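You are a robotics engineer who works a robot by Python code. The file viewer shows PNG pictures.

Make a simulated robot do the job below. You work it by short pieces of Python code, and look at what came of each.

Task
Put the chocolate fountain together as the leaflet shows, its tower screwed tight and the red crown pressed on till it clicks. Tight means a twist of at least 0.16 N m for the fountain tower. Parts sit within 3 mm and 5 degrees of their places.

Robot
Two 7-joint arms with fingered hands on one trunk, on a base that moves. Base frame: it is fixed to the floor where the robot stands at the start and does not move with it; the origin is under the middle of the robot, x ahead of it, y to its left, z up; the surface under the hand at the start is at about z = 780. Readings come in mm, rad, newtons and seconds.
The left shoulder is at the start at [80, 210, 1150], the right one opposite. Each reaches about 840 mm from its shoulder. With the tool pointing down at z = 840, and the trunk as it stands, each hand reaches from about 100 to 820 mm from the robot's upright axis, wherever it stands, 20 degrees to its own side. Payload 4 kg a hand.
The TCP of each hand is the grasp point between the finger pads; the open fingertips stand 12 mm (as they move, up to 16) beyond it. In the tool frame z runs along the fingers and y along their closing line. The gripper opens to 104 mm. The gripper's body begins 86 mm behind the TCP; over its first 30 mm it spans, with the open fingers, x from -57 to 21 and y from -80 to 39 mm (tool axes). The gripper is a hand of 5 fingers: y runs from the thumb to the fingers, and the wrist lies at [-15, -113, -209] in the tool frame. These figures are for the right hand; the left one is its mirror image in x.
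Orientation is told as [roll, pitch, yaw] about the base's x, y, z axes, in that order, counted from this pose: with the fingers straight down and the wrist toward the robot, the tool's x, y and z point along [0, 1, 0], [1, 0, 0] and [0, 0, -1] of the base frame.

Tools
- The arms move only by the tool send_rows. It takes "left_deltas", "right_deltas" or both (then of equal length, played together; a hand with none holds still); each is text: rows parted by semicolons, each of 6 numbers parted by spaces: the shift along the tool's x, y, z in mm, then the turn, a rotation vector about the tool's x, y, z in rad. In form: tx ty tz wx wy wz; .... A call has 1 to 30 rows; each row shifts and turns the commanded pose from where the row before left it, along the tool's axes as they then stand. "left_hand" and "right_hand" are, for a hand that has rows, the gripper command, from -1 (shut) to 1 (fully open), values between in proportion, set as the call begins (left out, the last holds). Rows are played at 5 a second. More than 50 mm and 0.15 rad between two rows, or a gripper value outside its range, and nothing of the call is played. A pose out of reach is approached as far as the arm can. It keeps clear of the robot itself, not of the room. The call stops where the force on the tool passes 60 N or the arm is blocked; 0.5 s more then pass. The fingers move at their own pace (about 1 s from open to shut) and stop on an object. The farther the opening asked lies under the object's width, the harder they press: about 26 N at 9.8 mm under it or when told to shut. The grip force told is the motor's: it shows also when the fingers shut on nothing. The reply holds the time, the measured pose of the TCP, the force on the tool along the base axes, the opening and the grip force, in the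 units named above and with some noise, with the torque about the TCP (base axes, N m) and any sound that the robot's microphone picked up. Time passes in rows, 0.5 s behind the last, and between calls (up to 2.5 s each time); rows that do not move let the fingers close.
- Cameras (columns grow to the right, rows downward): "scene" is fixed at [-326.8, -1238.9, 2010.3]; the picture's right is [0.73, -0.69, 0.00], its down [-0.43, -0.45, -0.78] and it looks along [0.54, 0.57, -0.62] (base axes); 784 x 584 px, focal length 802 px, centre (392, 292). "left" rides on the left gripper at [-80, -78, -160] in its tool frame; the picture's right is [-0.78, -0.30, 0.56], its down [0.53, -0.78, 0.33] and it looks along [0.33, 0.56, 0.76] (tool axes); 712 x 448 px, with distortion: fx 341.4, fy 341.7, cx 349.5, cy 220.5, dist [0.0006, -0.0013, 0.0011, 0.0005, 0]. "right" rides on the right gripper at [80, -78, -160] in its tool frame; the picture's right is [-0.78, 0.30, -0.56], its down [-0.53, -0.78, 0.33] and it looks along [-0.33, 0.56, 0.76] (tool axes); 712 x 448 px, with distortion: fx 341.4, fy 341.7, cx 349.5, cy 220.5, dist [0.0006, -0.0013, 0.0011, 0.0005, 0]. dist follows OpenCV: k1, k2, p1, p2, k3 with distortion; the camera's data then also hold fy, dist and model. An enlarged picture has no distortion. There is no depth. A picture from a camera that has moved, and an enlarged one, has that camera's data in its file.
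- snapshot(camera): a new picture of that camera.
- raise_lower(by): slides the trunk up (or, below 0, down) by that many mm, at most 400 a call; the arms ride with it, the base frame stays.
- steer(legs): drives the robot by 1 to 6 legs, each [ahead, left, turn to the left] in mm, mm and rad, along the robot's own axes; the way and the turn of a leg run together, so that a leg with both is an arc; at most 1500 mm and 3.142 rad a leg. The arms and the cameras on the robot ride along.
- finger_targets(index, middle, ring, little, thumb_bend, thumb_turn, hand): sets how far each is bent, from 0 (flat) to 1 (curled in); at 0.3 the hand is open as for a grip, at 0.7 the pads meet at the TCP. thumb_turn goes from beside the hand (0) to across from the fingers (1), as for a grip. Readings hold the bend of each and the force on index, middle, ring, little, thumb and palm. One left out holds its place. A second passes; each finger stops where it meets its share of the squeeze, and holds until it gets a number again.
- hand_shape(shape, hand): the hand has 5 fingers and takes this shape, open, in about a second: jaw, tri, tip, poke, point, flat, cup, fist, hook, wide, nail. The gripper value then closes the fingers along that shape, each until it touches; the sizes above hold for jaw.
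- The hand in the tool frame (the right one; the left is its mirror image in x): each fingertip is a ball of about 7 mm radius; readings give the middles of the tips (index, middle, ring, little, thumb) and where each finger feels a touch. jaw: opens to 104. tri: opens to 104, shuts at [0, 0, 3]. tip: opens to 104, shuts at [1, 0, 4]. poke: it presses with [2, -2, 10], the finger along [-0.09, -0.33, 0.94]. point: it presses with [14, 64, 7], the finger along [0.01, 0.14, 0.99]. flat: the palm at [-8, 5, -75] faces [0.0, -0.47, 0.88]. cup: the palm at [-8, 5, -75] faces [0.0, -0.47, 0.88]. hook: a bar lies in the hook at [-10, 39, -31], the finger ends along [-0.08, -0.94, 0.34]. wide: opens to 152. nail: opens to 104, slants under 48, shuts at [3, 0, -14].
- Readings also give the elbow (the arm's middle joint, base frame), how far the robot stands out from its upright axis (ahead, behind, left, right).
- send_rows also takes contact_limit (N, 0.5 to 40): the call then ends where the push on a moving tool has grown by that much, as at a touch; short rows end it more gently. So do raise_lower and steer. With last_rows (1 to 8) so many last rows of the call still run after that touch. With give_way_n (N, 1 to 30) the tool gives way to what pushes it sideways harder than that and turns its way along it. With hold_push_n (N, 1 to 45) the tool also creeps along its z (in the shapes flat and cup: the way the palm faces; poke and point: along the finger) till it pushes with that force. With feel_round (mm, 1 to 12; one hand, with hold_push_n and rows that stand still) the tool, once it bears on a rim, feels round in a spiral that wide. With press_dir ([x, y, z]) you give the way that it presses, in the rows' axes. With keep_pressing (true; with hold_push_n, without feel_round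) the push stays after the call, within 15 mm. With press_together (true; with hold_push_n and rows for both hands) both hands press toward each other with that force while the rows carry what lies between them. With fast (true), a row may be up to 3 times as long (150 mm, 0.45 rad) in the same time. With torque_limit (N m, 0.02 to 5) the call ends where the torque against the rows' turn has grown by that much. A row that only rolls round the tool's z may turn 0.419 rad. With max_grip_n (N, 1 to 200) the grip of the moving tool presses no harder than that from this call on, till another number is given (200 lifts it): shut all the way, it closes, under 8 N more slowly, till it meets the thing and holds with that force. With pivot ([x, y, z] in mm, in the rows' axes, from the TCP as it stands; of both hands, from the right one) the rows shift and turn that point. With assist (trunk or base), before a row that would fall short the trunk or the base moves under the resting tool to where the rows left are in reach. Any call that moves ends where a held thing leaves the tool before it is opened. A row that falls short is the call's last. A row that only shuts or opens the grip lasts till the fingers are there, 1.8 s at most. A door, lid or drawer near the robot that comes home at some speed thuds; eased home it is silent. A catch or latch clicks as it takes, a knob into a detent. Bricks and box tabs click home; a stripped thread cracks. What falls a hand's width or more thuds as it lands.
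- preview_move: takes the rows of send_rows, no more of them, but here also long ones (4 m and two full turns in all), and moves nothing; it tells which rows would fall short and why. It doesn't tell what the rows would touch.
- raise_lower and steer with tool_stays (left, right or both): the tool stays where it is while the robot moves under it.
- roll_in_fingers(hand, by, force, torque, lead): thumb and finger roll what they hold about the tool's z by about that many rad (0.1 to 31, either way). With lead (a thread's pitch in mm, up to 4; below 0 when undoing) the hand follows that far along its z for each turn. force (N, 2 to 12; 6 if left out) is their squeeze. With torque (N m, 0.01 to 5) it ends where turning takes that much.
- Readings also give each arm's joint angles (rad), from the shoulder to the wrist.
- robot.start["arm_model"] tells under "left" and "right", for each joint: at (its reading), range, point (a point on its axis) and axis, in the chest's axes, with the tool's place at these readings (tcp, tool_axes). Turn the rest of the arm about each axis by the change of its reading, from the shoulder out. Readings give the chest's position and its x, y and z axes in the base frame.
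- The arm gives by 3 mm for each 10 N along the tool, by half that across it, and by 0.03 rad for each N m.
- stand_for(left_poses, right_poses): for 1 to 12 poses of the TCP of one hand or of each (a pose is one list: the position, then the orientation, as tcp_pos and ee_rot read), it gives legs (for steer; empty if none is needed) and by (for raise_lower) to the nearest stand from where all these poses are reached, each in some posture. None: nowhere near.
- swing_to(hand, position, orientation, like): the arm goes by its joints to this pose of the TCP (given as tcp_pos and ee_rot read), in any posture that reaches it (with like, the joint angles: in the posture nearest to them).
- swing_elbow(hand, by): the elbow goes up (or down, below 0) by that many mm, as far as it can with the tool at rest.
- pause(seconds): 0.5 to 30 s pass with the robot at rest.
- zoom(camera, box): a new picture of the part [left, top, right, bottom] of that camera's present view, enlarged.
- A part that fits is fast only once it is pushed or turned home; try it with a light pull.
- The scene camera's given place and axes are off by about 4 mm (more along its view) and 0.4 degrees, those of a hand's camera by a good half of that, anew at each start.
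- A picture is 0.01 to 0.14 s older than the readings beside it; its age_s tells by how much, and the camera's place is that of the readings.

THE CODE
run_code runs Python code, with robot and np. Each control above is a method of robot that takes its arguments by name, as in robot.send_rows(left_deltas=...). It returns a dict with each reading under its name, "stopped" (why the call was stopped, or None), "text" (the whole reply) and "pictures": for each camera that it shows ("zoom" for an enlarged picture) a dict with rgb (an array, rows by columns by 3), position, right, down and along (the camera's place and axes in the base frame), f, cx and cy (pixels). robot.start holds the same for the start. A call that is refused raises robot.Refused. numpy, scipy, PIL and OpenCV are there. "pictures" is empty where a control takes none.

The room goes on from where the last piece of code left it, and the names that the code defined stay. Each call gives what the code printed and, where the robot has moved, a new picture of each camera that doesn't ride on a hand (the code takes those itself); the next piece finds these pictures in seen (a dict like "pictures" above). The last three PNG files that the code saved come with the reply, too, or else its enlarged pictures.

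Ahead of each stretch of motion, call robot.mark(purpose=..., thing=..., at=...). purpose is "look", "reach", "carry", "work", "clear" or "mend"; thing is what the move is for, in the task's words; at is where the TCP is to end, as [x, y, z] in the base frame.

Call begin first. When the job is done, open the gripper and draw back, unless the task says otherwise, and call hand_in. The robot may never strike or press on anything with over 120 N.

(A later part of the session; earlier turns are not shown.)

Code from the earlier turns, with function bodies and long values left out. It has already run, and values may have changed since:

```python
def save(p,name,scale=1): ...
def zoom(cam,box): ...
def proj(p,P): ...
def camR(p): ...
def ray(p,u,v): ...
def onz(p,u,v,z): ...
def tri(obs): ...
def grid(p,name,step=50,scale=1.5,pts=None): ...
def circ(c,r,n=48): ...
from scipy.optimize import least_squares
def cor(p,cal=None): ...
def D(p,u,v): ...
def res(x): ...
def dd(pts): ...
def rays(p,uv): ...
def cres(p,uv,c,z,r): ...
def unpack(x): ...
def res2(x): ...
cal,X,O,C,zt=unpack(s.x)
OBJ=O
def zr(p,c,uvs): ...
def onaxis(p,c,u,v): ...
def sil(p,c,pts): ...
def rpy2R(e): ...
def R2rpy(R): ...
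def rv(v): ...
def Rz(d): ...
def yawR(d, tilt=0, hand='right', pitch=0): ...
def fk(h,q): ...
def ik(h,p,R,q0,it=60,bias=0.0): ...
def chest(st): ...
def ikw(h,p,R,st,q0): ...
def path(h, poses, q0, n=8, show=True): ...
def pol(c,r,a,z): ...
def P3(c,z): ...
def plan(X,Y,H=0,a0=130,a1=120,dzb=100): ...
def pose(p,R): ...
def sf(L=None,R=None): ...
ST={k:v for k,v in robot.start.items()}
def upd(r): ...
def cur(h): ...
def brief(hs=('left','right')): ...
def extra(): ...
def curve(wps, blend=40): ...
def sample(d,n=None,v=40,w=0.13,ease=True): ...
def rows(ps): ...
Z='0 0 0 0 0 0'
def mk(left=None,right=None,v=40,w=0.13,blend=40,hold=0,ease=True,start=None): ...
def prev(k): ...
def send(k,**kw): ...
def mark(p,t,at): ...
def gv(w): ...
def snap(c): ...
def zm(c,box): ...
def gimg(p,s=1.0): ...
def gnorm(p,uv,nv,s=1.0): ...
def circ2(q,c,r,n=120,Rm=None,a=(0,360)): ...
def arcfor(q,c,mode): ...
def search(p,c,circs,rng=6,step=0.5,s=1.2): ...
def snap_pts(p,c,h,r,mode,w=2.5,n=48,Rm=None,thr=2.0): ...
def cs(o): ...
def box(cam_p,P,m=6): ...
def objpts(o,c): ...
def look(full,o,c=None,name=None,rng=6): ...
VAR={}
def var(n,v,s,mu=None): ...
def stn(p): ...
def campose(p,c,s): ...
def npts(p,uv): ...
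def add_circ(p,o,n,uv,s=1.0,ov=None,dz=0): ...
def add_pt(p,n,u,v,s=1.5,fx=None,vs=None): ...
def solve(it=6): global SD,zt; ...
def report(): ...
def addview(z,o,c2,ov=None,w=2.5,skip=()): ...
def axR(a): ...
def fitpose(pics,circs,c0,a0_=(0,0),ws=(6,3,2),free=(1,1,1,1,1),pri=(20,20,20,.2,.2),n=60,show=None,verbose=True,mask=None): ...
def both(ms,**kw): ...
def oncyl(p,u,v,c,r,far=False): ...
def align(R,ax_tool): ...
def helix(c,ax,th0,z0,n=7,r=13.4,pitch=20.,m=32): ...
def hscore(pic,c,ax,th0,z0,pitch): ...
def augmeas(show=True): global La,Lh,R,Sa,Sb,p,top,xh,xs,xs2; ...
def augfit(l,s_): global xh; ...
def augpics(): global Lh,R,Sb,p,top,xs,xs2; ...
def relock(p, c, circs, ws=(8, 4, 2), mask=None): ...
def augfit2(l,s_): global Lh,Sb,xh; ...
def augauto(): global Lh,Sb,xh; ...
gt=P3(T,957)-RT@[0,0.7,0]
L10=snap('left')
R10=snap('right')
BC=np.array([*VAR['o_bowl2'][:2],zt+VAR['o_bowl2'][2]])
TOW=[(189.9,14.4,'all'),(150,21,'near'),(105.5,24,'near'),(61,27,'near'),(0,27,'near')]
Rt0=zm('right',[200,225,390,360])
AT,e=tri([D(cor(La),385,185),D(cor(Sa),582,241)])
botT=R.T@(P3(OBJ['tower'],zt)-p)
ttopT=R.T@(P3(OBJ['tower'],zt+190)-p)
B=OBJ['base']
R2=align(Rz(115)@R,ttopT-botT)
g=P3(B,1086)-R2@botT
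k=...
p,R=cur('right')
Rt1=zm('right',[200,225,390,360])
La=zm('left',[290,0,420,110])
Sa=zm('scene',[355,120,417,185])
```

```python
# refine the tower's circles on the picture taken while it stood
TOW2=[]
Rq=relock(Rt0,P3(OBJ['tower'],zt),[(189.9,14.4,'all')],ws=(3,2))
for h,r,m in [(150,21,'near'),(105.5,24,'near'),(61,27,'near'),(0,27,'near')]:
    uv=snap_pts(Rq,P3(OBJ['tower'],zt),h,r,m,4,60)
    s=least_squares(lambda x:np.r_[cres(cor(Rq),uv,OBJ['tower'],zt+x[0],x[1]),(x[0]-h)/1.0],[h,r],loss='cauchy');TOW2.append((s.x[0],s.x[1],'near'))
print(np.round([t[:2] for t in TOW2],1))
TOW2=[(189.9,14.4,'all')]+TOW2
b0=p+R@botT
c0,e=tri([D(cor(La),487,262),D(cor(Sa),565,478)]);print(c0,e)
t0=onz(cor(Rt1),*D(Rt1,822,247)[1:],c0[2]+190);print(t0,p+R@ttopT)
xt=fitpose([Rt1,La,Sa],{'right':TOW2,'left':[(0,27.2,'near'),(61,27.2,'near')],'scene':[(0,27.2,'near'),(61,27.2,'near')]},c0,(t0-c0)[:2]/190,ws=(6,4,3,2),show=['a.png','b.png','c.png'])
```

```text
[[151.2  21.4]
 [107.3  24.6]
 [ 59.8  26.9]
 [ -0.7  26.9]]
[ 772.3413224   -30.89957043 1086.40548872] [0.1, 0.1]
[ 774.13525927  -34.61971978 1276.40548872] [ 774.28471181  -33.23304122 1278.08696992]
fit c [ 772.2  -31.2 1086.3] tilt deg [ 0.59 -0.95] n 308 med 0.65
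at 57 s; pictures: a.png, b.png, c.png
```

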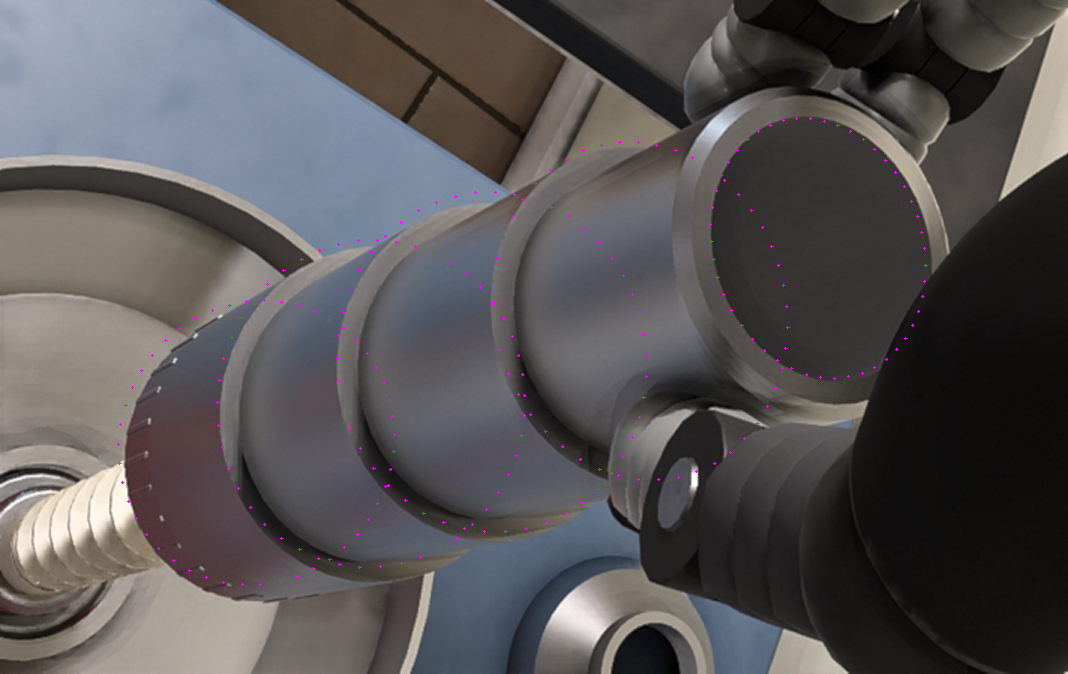

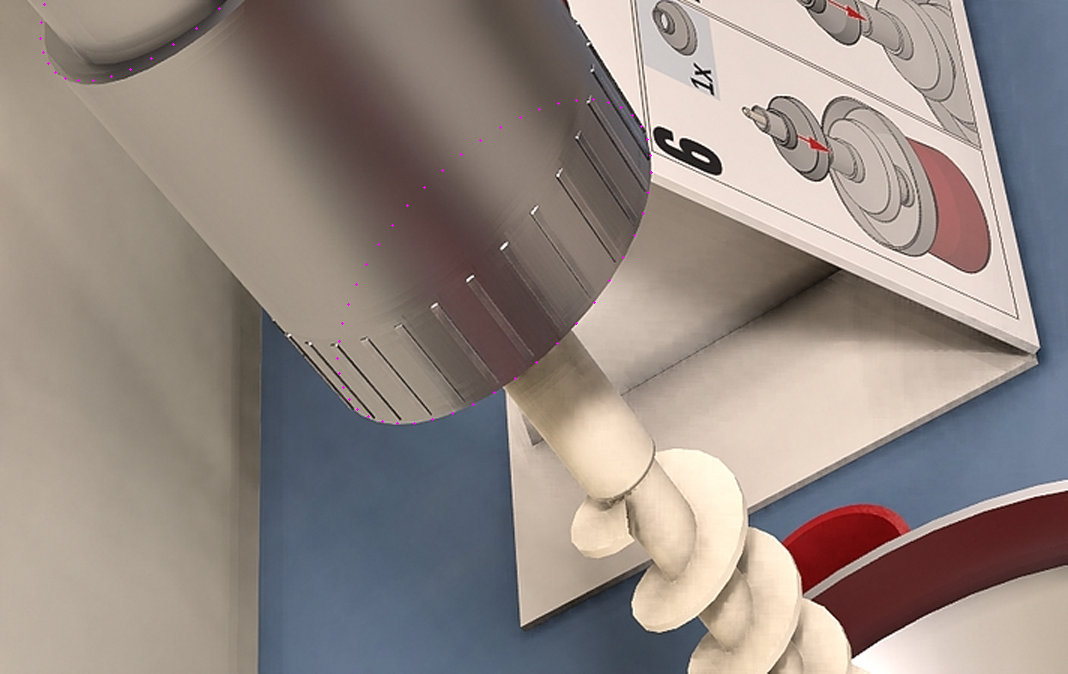

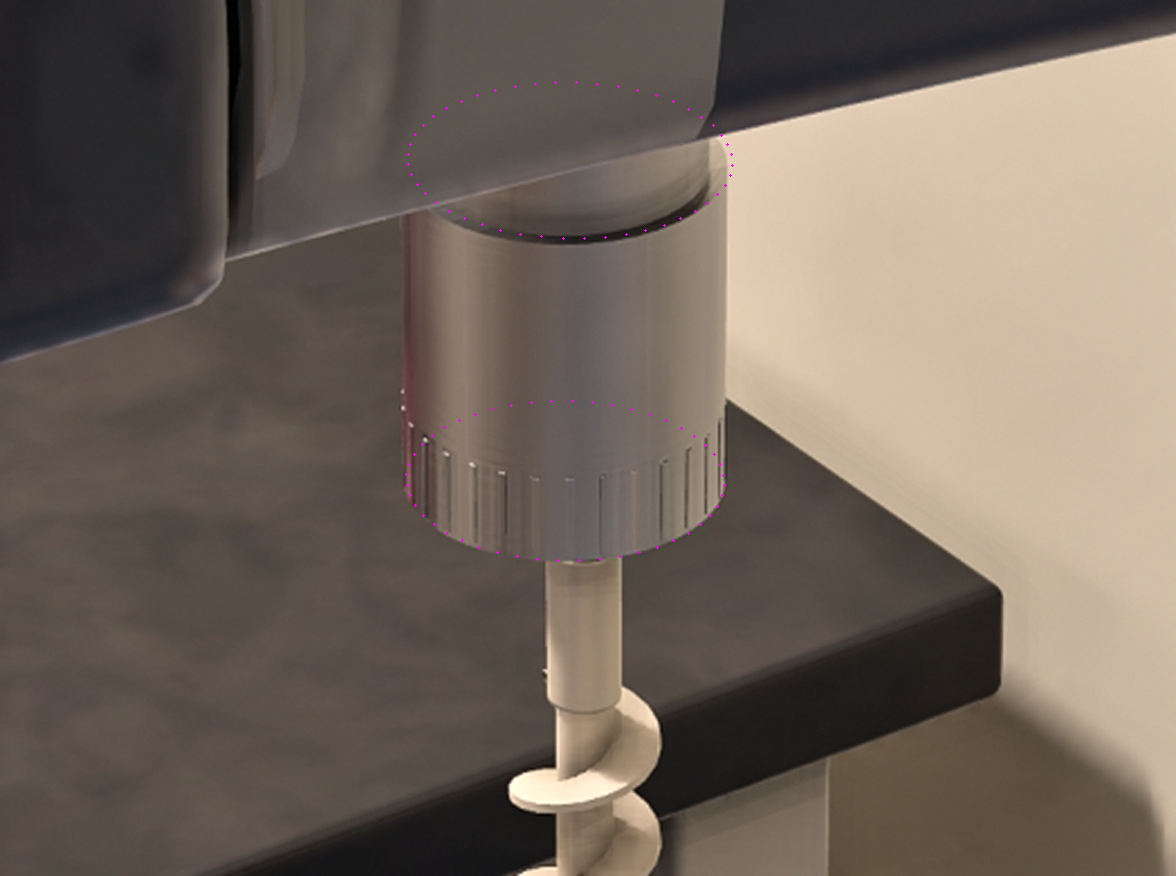

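```python
p,R=cur('right');bot=np.array([772.3,-31.0,1086.3]);d=np.array([775.0,-32.6,1048])-bot
r=send(mk(right=[(p+[d[0],d[1],-10],R),(p+d,R)],v=14,blend=6))
def towmeas(b,show=True,h2=60.5):
    global La,Sa
    Lf=snap('left');Sf=snap('scene');P=np.vstack([circ(b,30),circ(b+[0,0,h2],30),circ(b-[0,0,25],20)])
    La=zm('left',box(Lf,P));Sa=zm('scene',box(Sf,P))
    return fitpose([La,Sa],[(0,27.2,'near'),(h2,27.4,'near')],b,ws=(14,9,5,3),pri=(5,5,5,.01,.01),show=['a.png','b.png'])
xt=towmeas(bot+d)
```

```text
t 58.5 stopped None | robot [244.2, -113.8, -0.006] chest [245.5, -110.2, 1432.2]
right p [774.9, -35.1, 1227.5] rpy [ 0.2 -0.3 84.9] F [0.2, 0.7, -1.9] M [0.03, 0.01, -0.01] w 28.6 g 19.6 ff [9.1, 9.1, 0.1, 0.0, 17.7, 0.0]
   q [0.197, 1.503, -1.443, 1.129, 1.822, -1.112, -0.637] elb [609.7, -400.6, 1413.1]
["right joints allow a turn about the tool's z of: [2.967, -1.047]"]
fit c [ 775.5  -33.8 1048.1] tilt deg [-0.1  -0.32] n 229 med 0.4
at 58 s; pictures: scene, a.png, b.png
```

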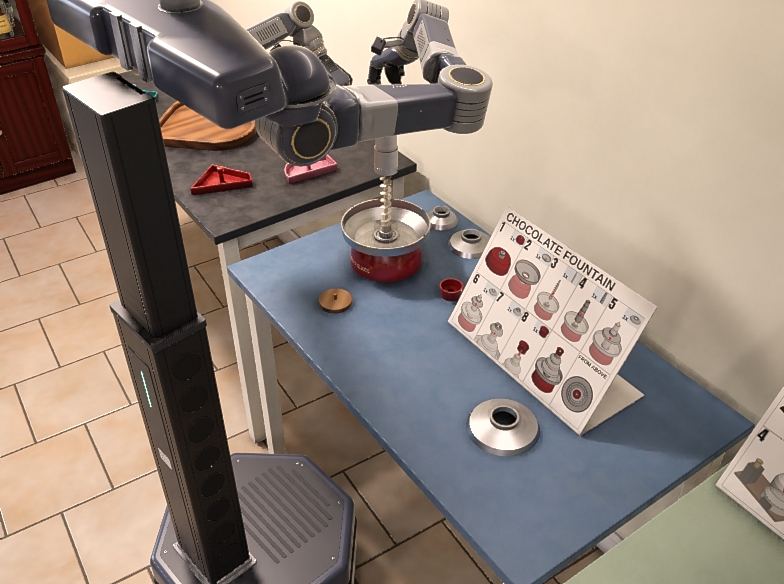

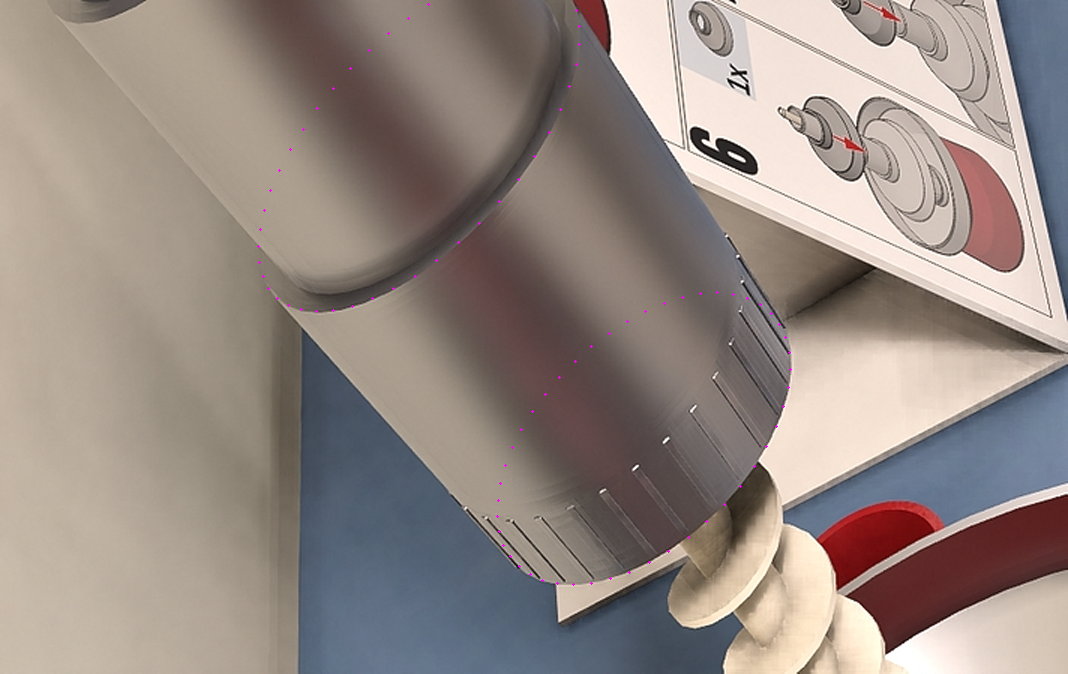

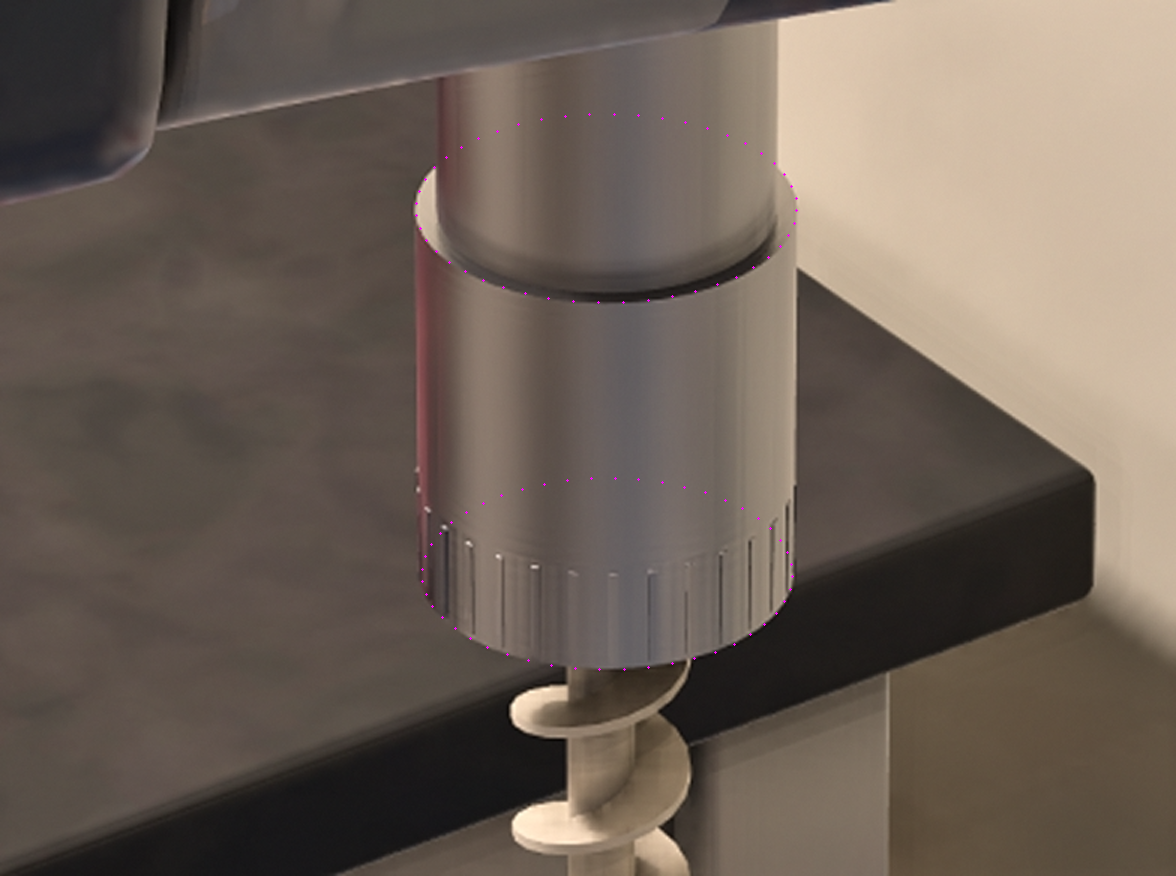

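```python
p,R=cur('right');bot=xt[:3].copy()
r=send(mk(right=[(p+[-0.4,1.2,-5],R),(p+[-0.5,1.2,-55],R)],v=5,blend=0,ease=False),contact_limit=4)
print(cur('right')[0]-p)
xt=towmeas(bot+cur('right')[0]-p)
```

```text
t 61.2 stopped None | robot [244.2, -113.8, -0.006] chest [246.8, -111.6, 1434.1]
right p [774.2, -34.7, 1171.0] rpy [ 0.2 -0.3 84.9] F [0.0, -0.2, -2.0] M [-0.01, 0.02, -0.03] w 28.4 g 20.0 ff [9.2, 9.4, 0.1, 0.0, 18.0, 0.1]
   q [0.195, 1.393, -1.491, 1.115, 1.766, -1.028, -0.682] elb [607.5, -399.2, 1381.7]
["right joints allow a turn about the tool's z of: [2.967, -0.873]"]
[ -0.7   0.4 -56.5]
fit c [775.  -32.8 992.4] tilt deg [-0.32 -0.31] n 229 med 0.47
at 61 s; pictures: scene, a.png, b.png
```

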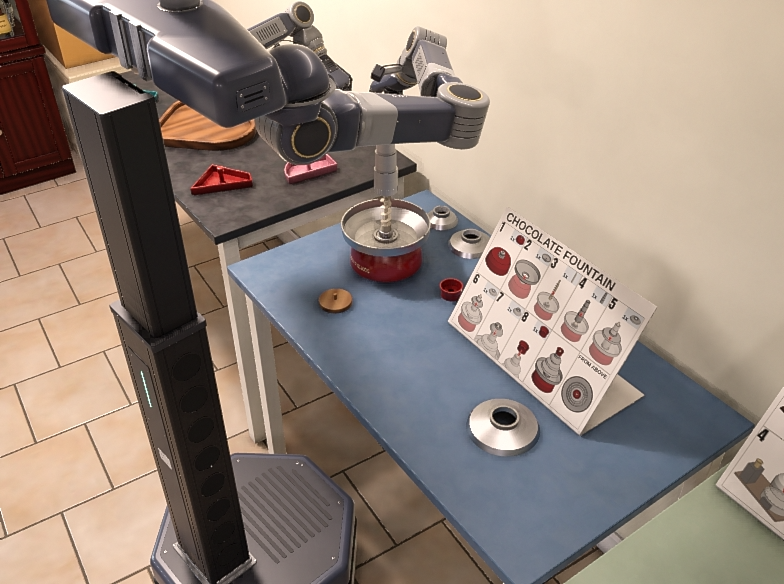

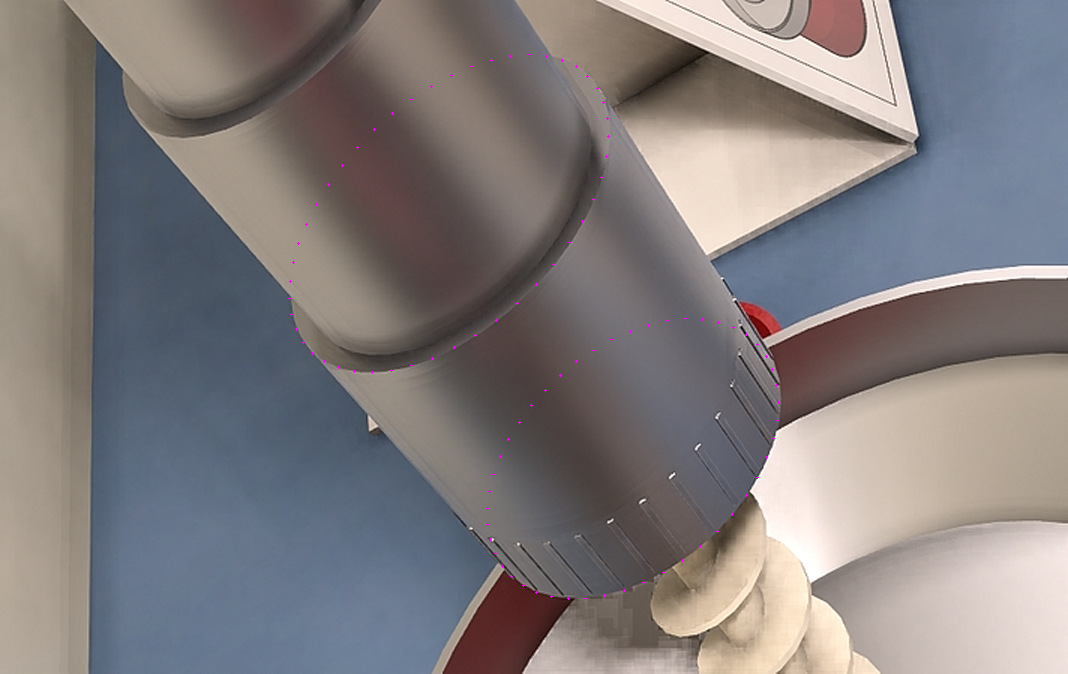

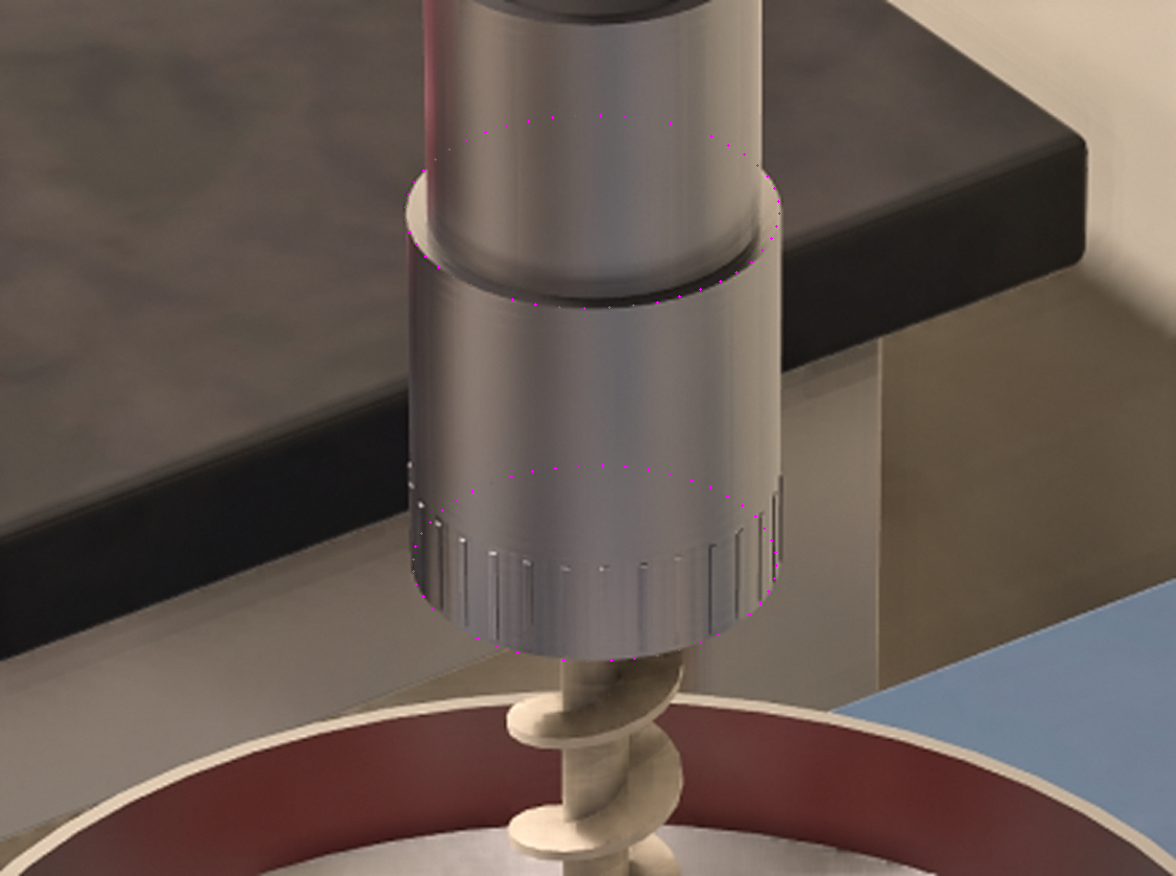

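```python
p,R=cur('right');bot=xt[:3].copy();botT=R.T@(bot-p);R2=axR(-0.7*xt[3:])@R
g=lambda z:P3([774.4,-32.8],z)-R2@botT
k=mk(right=[(g(950),R2),(g(866),R2)],v=5,blend=0,ease=False);print(len(k['right_deltas'].split(';')))
r=send(k,contact_limit=4)
p,R=cur('right');print(p+R@botT)
xt=towmeas(p+R@botT)
```

```text
26
t 67.1 stopped stopped in row 26 (right hand): the force on the tool changed by as much as was asked; the commanded pose now lies on the row's line, as far along as the tool got | robot [244.2, -113.8, -0.006] chest [247.3, -110.9, 1436.5]
right p [775.4, -32.6, 1050.4] rpy [ 0.2 -0.2 85. ] F [-0.2, 1.5, -1.1] M [-0.01, -0.03, -0.02] w 28.4 g 19.9 ff [10.6, 9.3, 0.0, 0.0, 18.4, 0.0]
   q [0.129, 1.169, -1.545, 0.932, 1.724, -0.876, -0.881] elb [592.4, -379.7, 1318.5]
["right joints allow a turn about the tool's z of: [0.349, -0.698]", "stopped in row 26 (right hand): the force on the tool changed by as much as was asked; the commanded pose now lies on the row's line, as far along as the tool got"]
[776.20294352 -31.08363612 871.79693635]
fit c [775.  -32.  870.8] tilt deg [-0.08 -0.03] n 231 med 0.3
at 67 s; pictures: scene, a.png, b.png
```

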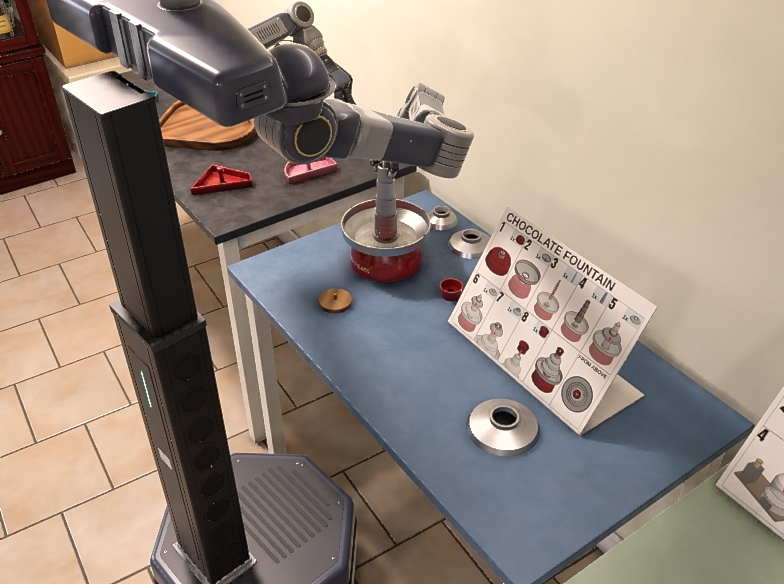

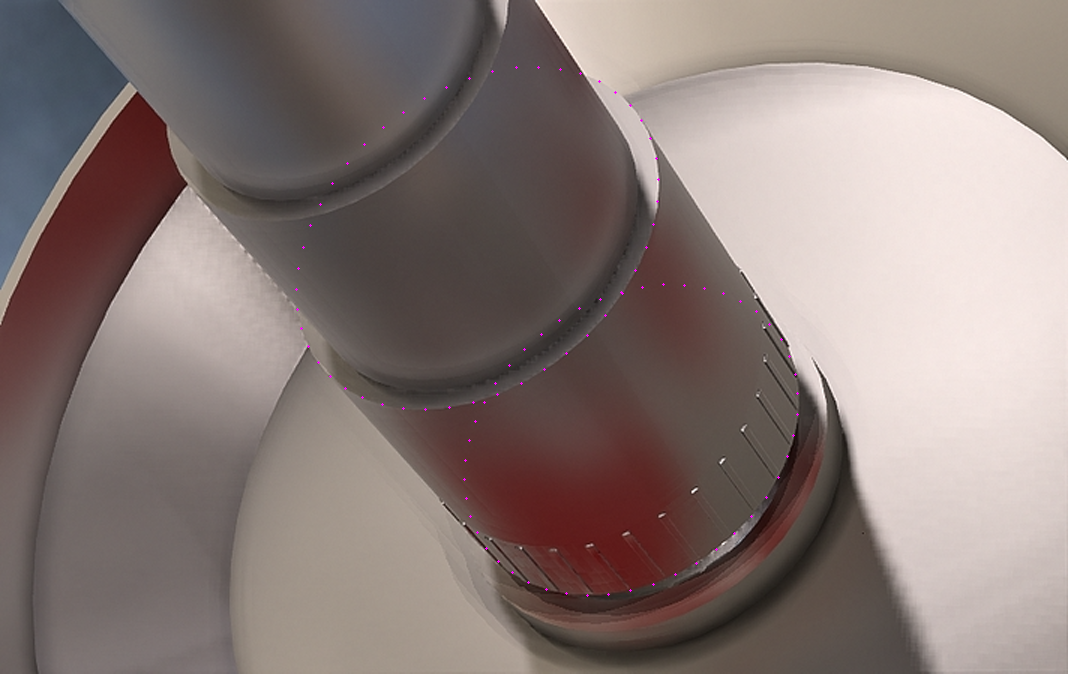

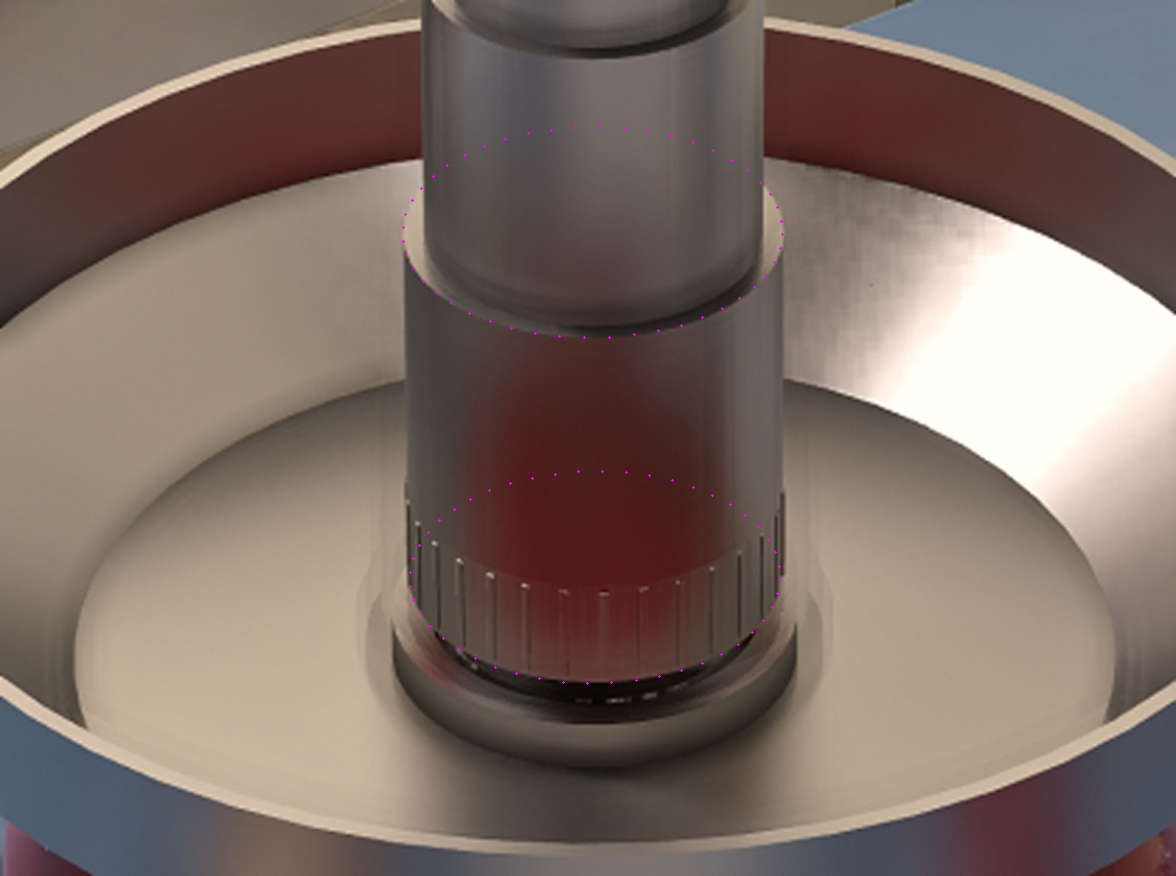

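```python
for n,a in ((13,0.2),(11,0.25),(8,0.35)):
    print(robot.preview_move(right_deltas='; '.join(['0 0 0.1 0 0 %.3f'%a]*n))['text'])
print(ST['right_fingertips'])
```

```text
every row is in reach
right fingertips at the last pose, as now bent (base frame): [[792.0, -49.0, 1045.0], [776.0, -56.0, 1044.0], [750.0, -41.0, 1114.0], [739.0, -45.0, 1118.0], [765.0, -13.0, 1045.0]]
every row is in reach
right fingertips at the last pose, as now bent (base frame): [[789.0, -51.0, 1045.0], [772.0, -56.0, 1044.0], [750.0, -37.0, 1114.0], [738.0, -40.0, 1118.0], [768.0, -12.0, 1045.0]]
every row is in reach
right fingertips at the last pose, as now bent (base frame): [[789.0, -52.0, 1046.0], [771.0, -56.0, 1045.0], [750.0, -36.0, 1115.0], [738.0, -38.0, 1119.0], [769.0, -11.0, 1046.0]]
[[8.5, 20.8, 3.0], [-9.1, 20.9, 4.0], [-25.3, -5.0, -65.8], [-36.9, -4.4, -70.3], [0.1, -23.0, 3.2]]
at 67 s; pictures: scene
```

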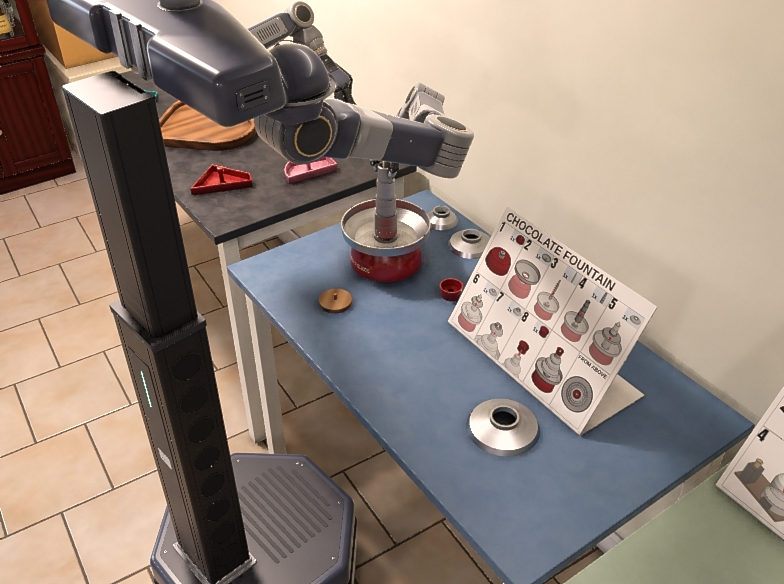

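```python
mark('work','tower',[775,-33,1045])
p0,_=cur('right')
rw='; '.join(['0 0 0 0 0 0.08','0 0 0 0 0 0.15']+['0 0 0 0 0 0.2']*11+['0 0 0 0 0 0.12','0 0 0 0 0 0.05'])
r=send({'right_deltas':rw},hold_push_n=4,torque_limit=0.15);print(cur('right')[0]-p0,ST['right_fingertips'])
xt=towmeas(xt[:3]-[0,0,1])
R12=snap('right');grid(R12,'c.png',0)
```

```text
t 70.4 stopped None | robot [244.2, -113.9, -0.006] chest [246.4, -110.6, 1435.4]
right p [775.5, -32.9, 1047.8] rpy [ -0.5   0.2 -63.9] F [0.3, -0.7, 0.9] M [-0.01, 0.0, 0.06] w 28.4 g 20.1 ff [10.7, 9.3, 0.0, 0.0, 19.0, 0.0]
   q [-0.548, 1.164, -1.208, 0.476, 0.525, -1.714, 2.128] elb [563.4, -196.3, 1311.0]
["right joints allow a turn about the tool's z of: [0.175, -3.316]"]
[ 0.1 -0.3 -2.6] [[8.5, 20.8, 3.0], [-8.5, 21.8, 3.0], [-25.3, -5.0, -65.8], [-36.9, -4.4, -70.3], [0.1, -23.0, 3.2]]
fit c [774.9 -31.9 869.5] tilt deg [-0.09 -0.07] n 227 med 0.27
at 70 s; pictures: scene, a.png, b.png, c.png
```

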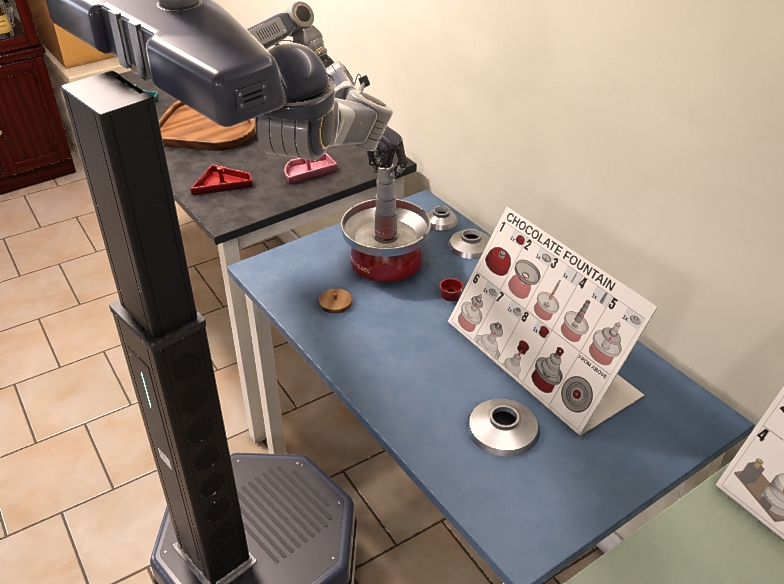

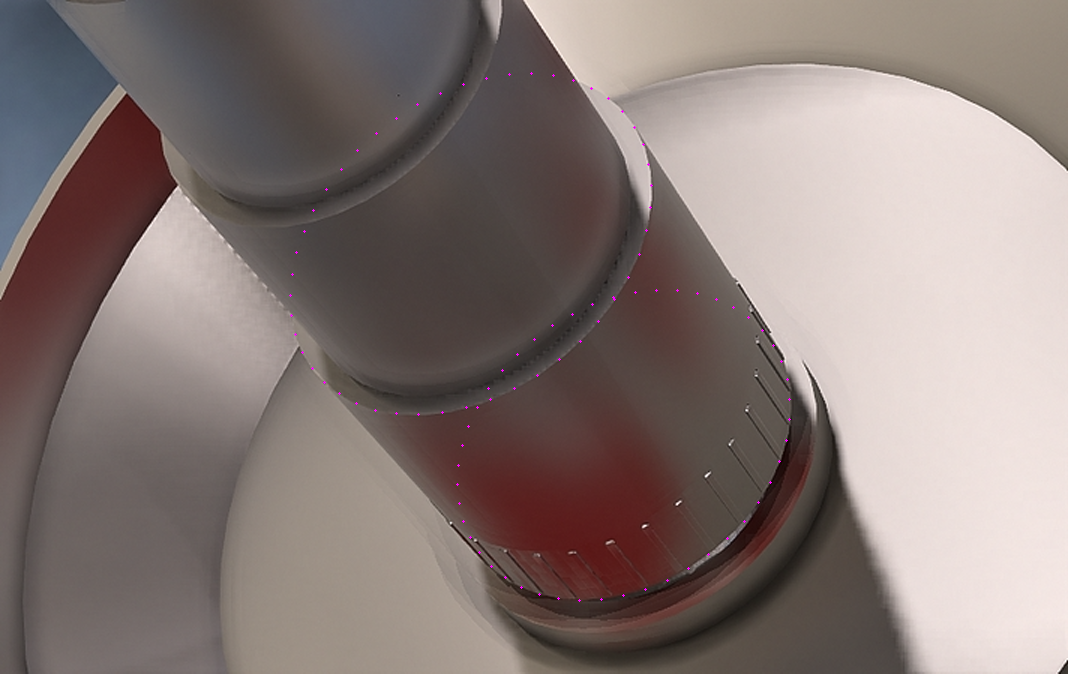

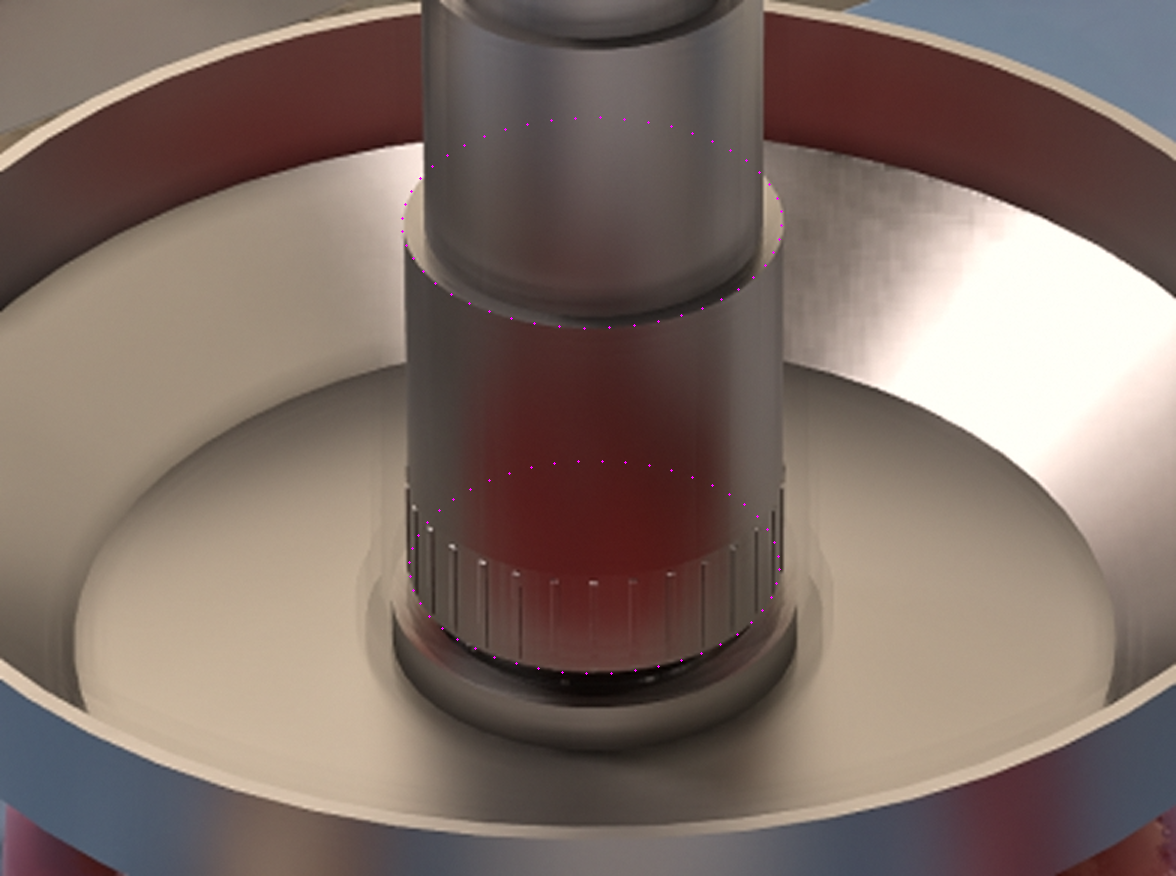

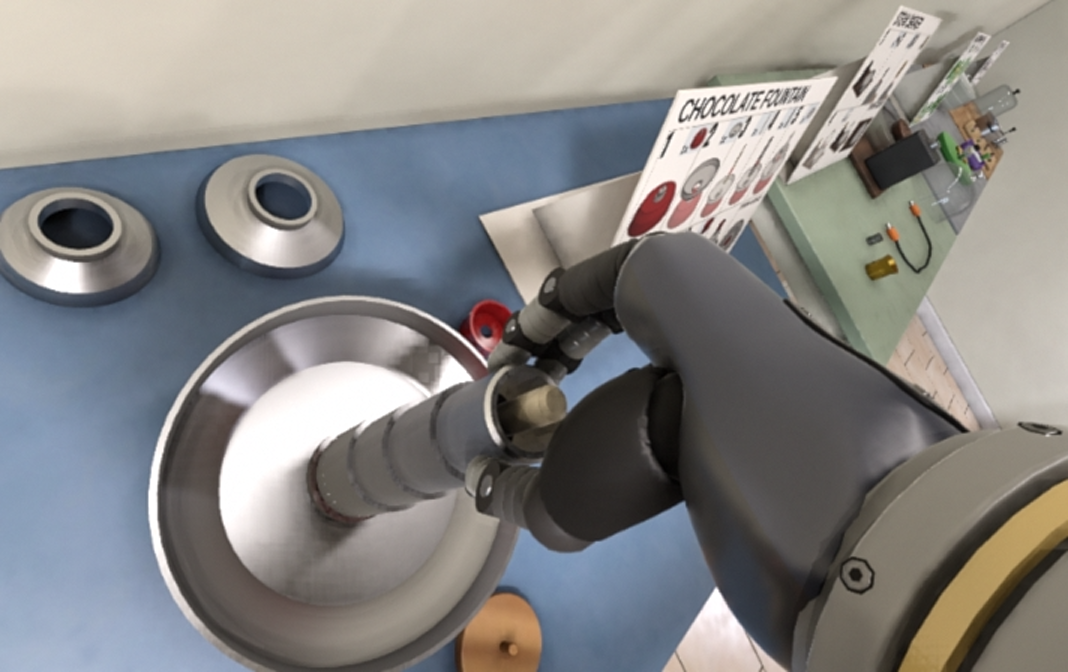

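```python
def prof(total,mx):
    n=int(np.ceil((abs(total)/mx)+1.2)); a=np.ones(n);a[0]=a[-1]=.35;a[1]=a[-2]=.75; return a/a.sum()*total
def back(a):
    return send({'right_deltas':'; '.join([Z]+['0 0 0 0 0 %.4f'%x for x in prof(-a,.32)])},right_hand=gv(52))
def stroke(a,tl,mx=.22):
    return send({'right_deltas':'; '.join(['0 0 %.3f 0 0 %.4f'%(x*3/2/np.pi,x) for x in prof(a,mx)])},torque_limit=tl)
print(robot.preview_move(right_deltas='; '.join(['0 0 0 0 0 %.4f'%x for x in prof(-3.0,.32)]))['text'])
r=back(3.0)
if r['stopped'] is None:
    r=send({'right_deltas':Z},right_hand=-1,max_grip_n=20);print(ST['right_fingertips'])
    if np.linalg.norm(ST['right_contact_force'])<6:
        r=stroke(3.0,0.15)
xt=towmeas(xt[:3]-[0,0,1.4])
```

```text
every row is in reach
right fingertips at the last pose, as now bent (base frame): [[760.0, -16.0, 1044.0], [777.0, -10.0, 1044.0], [800.0, -29.0, 1113.0], [812.0, -27.0, 1117.0], [782.0, -55.0, 1044.0]]
t 74.4 stopped None | robot [244.2, -113.8, -0.006] chest [247.4, -111.2, 1435.8]
right p [775.3, -33.3, 1047.1] rpy [2.000e-01 1.000e-01 1.081e+02] F [-0.7, -0.7, 0.7] M [0.03, 0.0, -0.02] w 52.3 g 0.1 ff [0.0, 0.0, 0.0, 0.0, 0.0, 0.1]
   q [-0.056, 1.175, -1.365, 0.583, 1.841, -1.203, -1.449] elb [596.5, -329.1, 1314.9]
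["right joints allow a turn about the tool's z of: [0.873, -0.175]"]
t 76.1 stopped None | robot [244.2, -113.8, -0.006] chest [247.5, -110.9, 1435.8]
right p [777.1, -32.9, 1045.8] rpy [  0.2   0.2 108.1] F [0.2, 0.4, -0.3] M [-0.01, 0.01, 0.04] w 30.1 g 19.5 ff [8.8, 9.6, 0.1, 0.0, 18.0, 0.0]
   q [-0.056, 1.175, -1.367, 0.583, 1.84, -1.203, -1.447] elb [597.5, -327.1, 1313.6]
["right joints allow a turn about the tool's z of: [0.873, -0.175]"]
[[8.3, 22.2, 2.7], [-10.2, 22.2, 3.9], [-25.2, -6.9, -60.1], [-36.0, -8.1, -66.2], [-0.1, -22.0, 2.7]]
t 79.5 stopped None | robot [244.2, -113.8, -0.006] chest [246.1, -109.0, 1435.4]
right p [775.7, -32.0, 1046.2] rpy [ -0.2   0.1 -63.8] F [-1.6, 1.2, -0.4] M [-0.01, -0.02, 0.01] w 27.9 g 19.5 ff [8.4, 10.6, 0.0, 0.1, 20.1, 0.0]
   q [-0.546, 1.175, -1.271, 0.468, 0.586, -1.698, 2.143] elb [566.0, -201.2, 1313.5]
["right joints allow a turn about the tool's z of: [0.175, -3.316]"]
fit c [775.  -32.  868.1] tilt deg [-0.11 -0.01] n 233 med 0.32
at 79 s; pictures: scene, a.png, b.png
```

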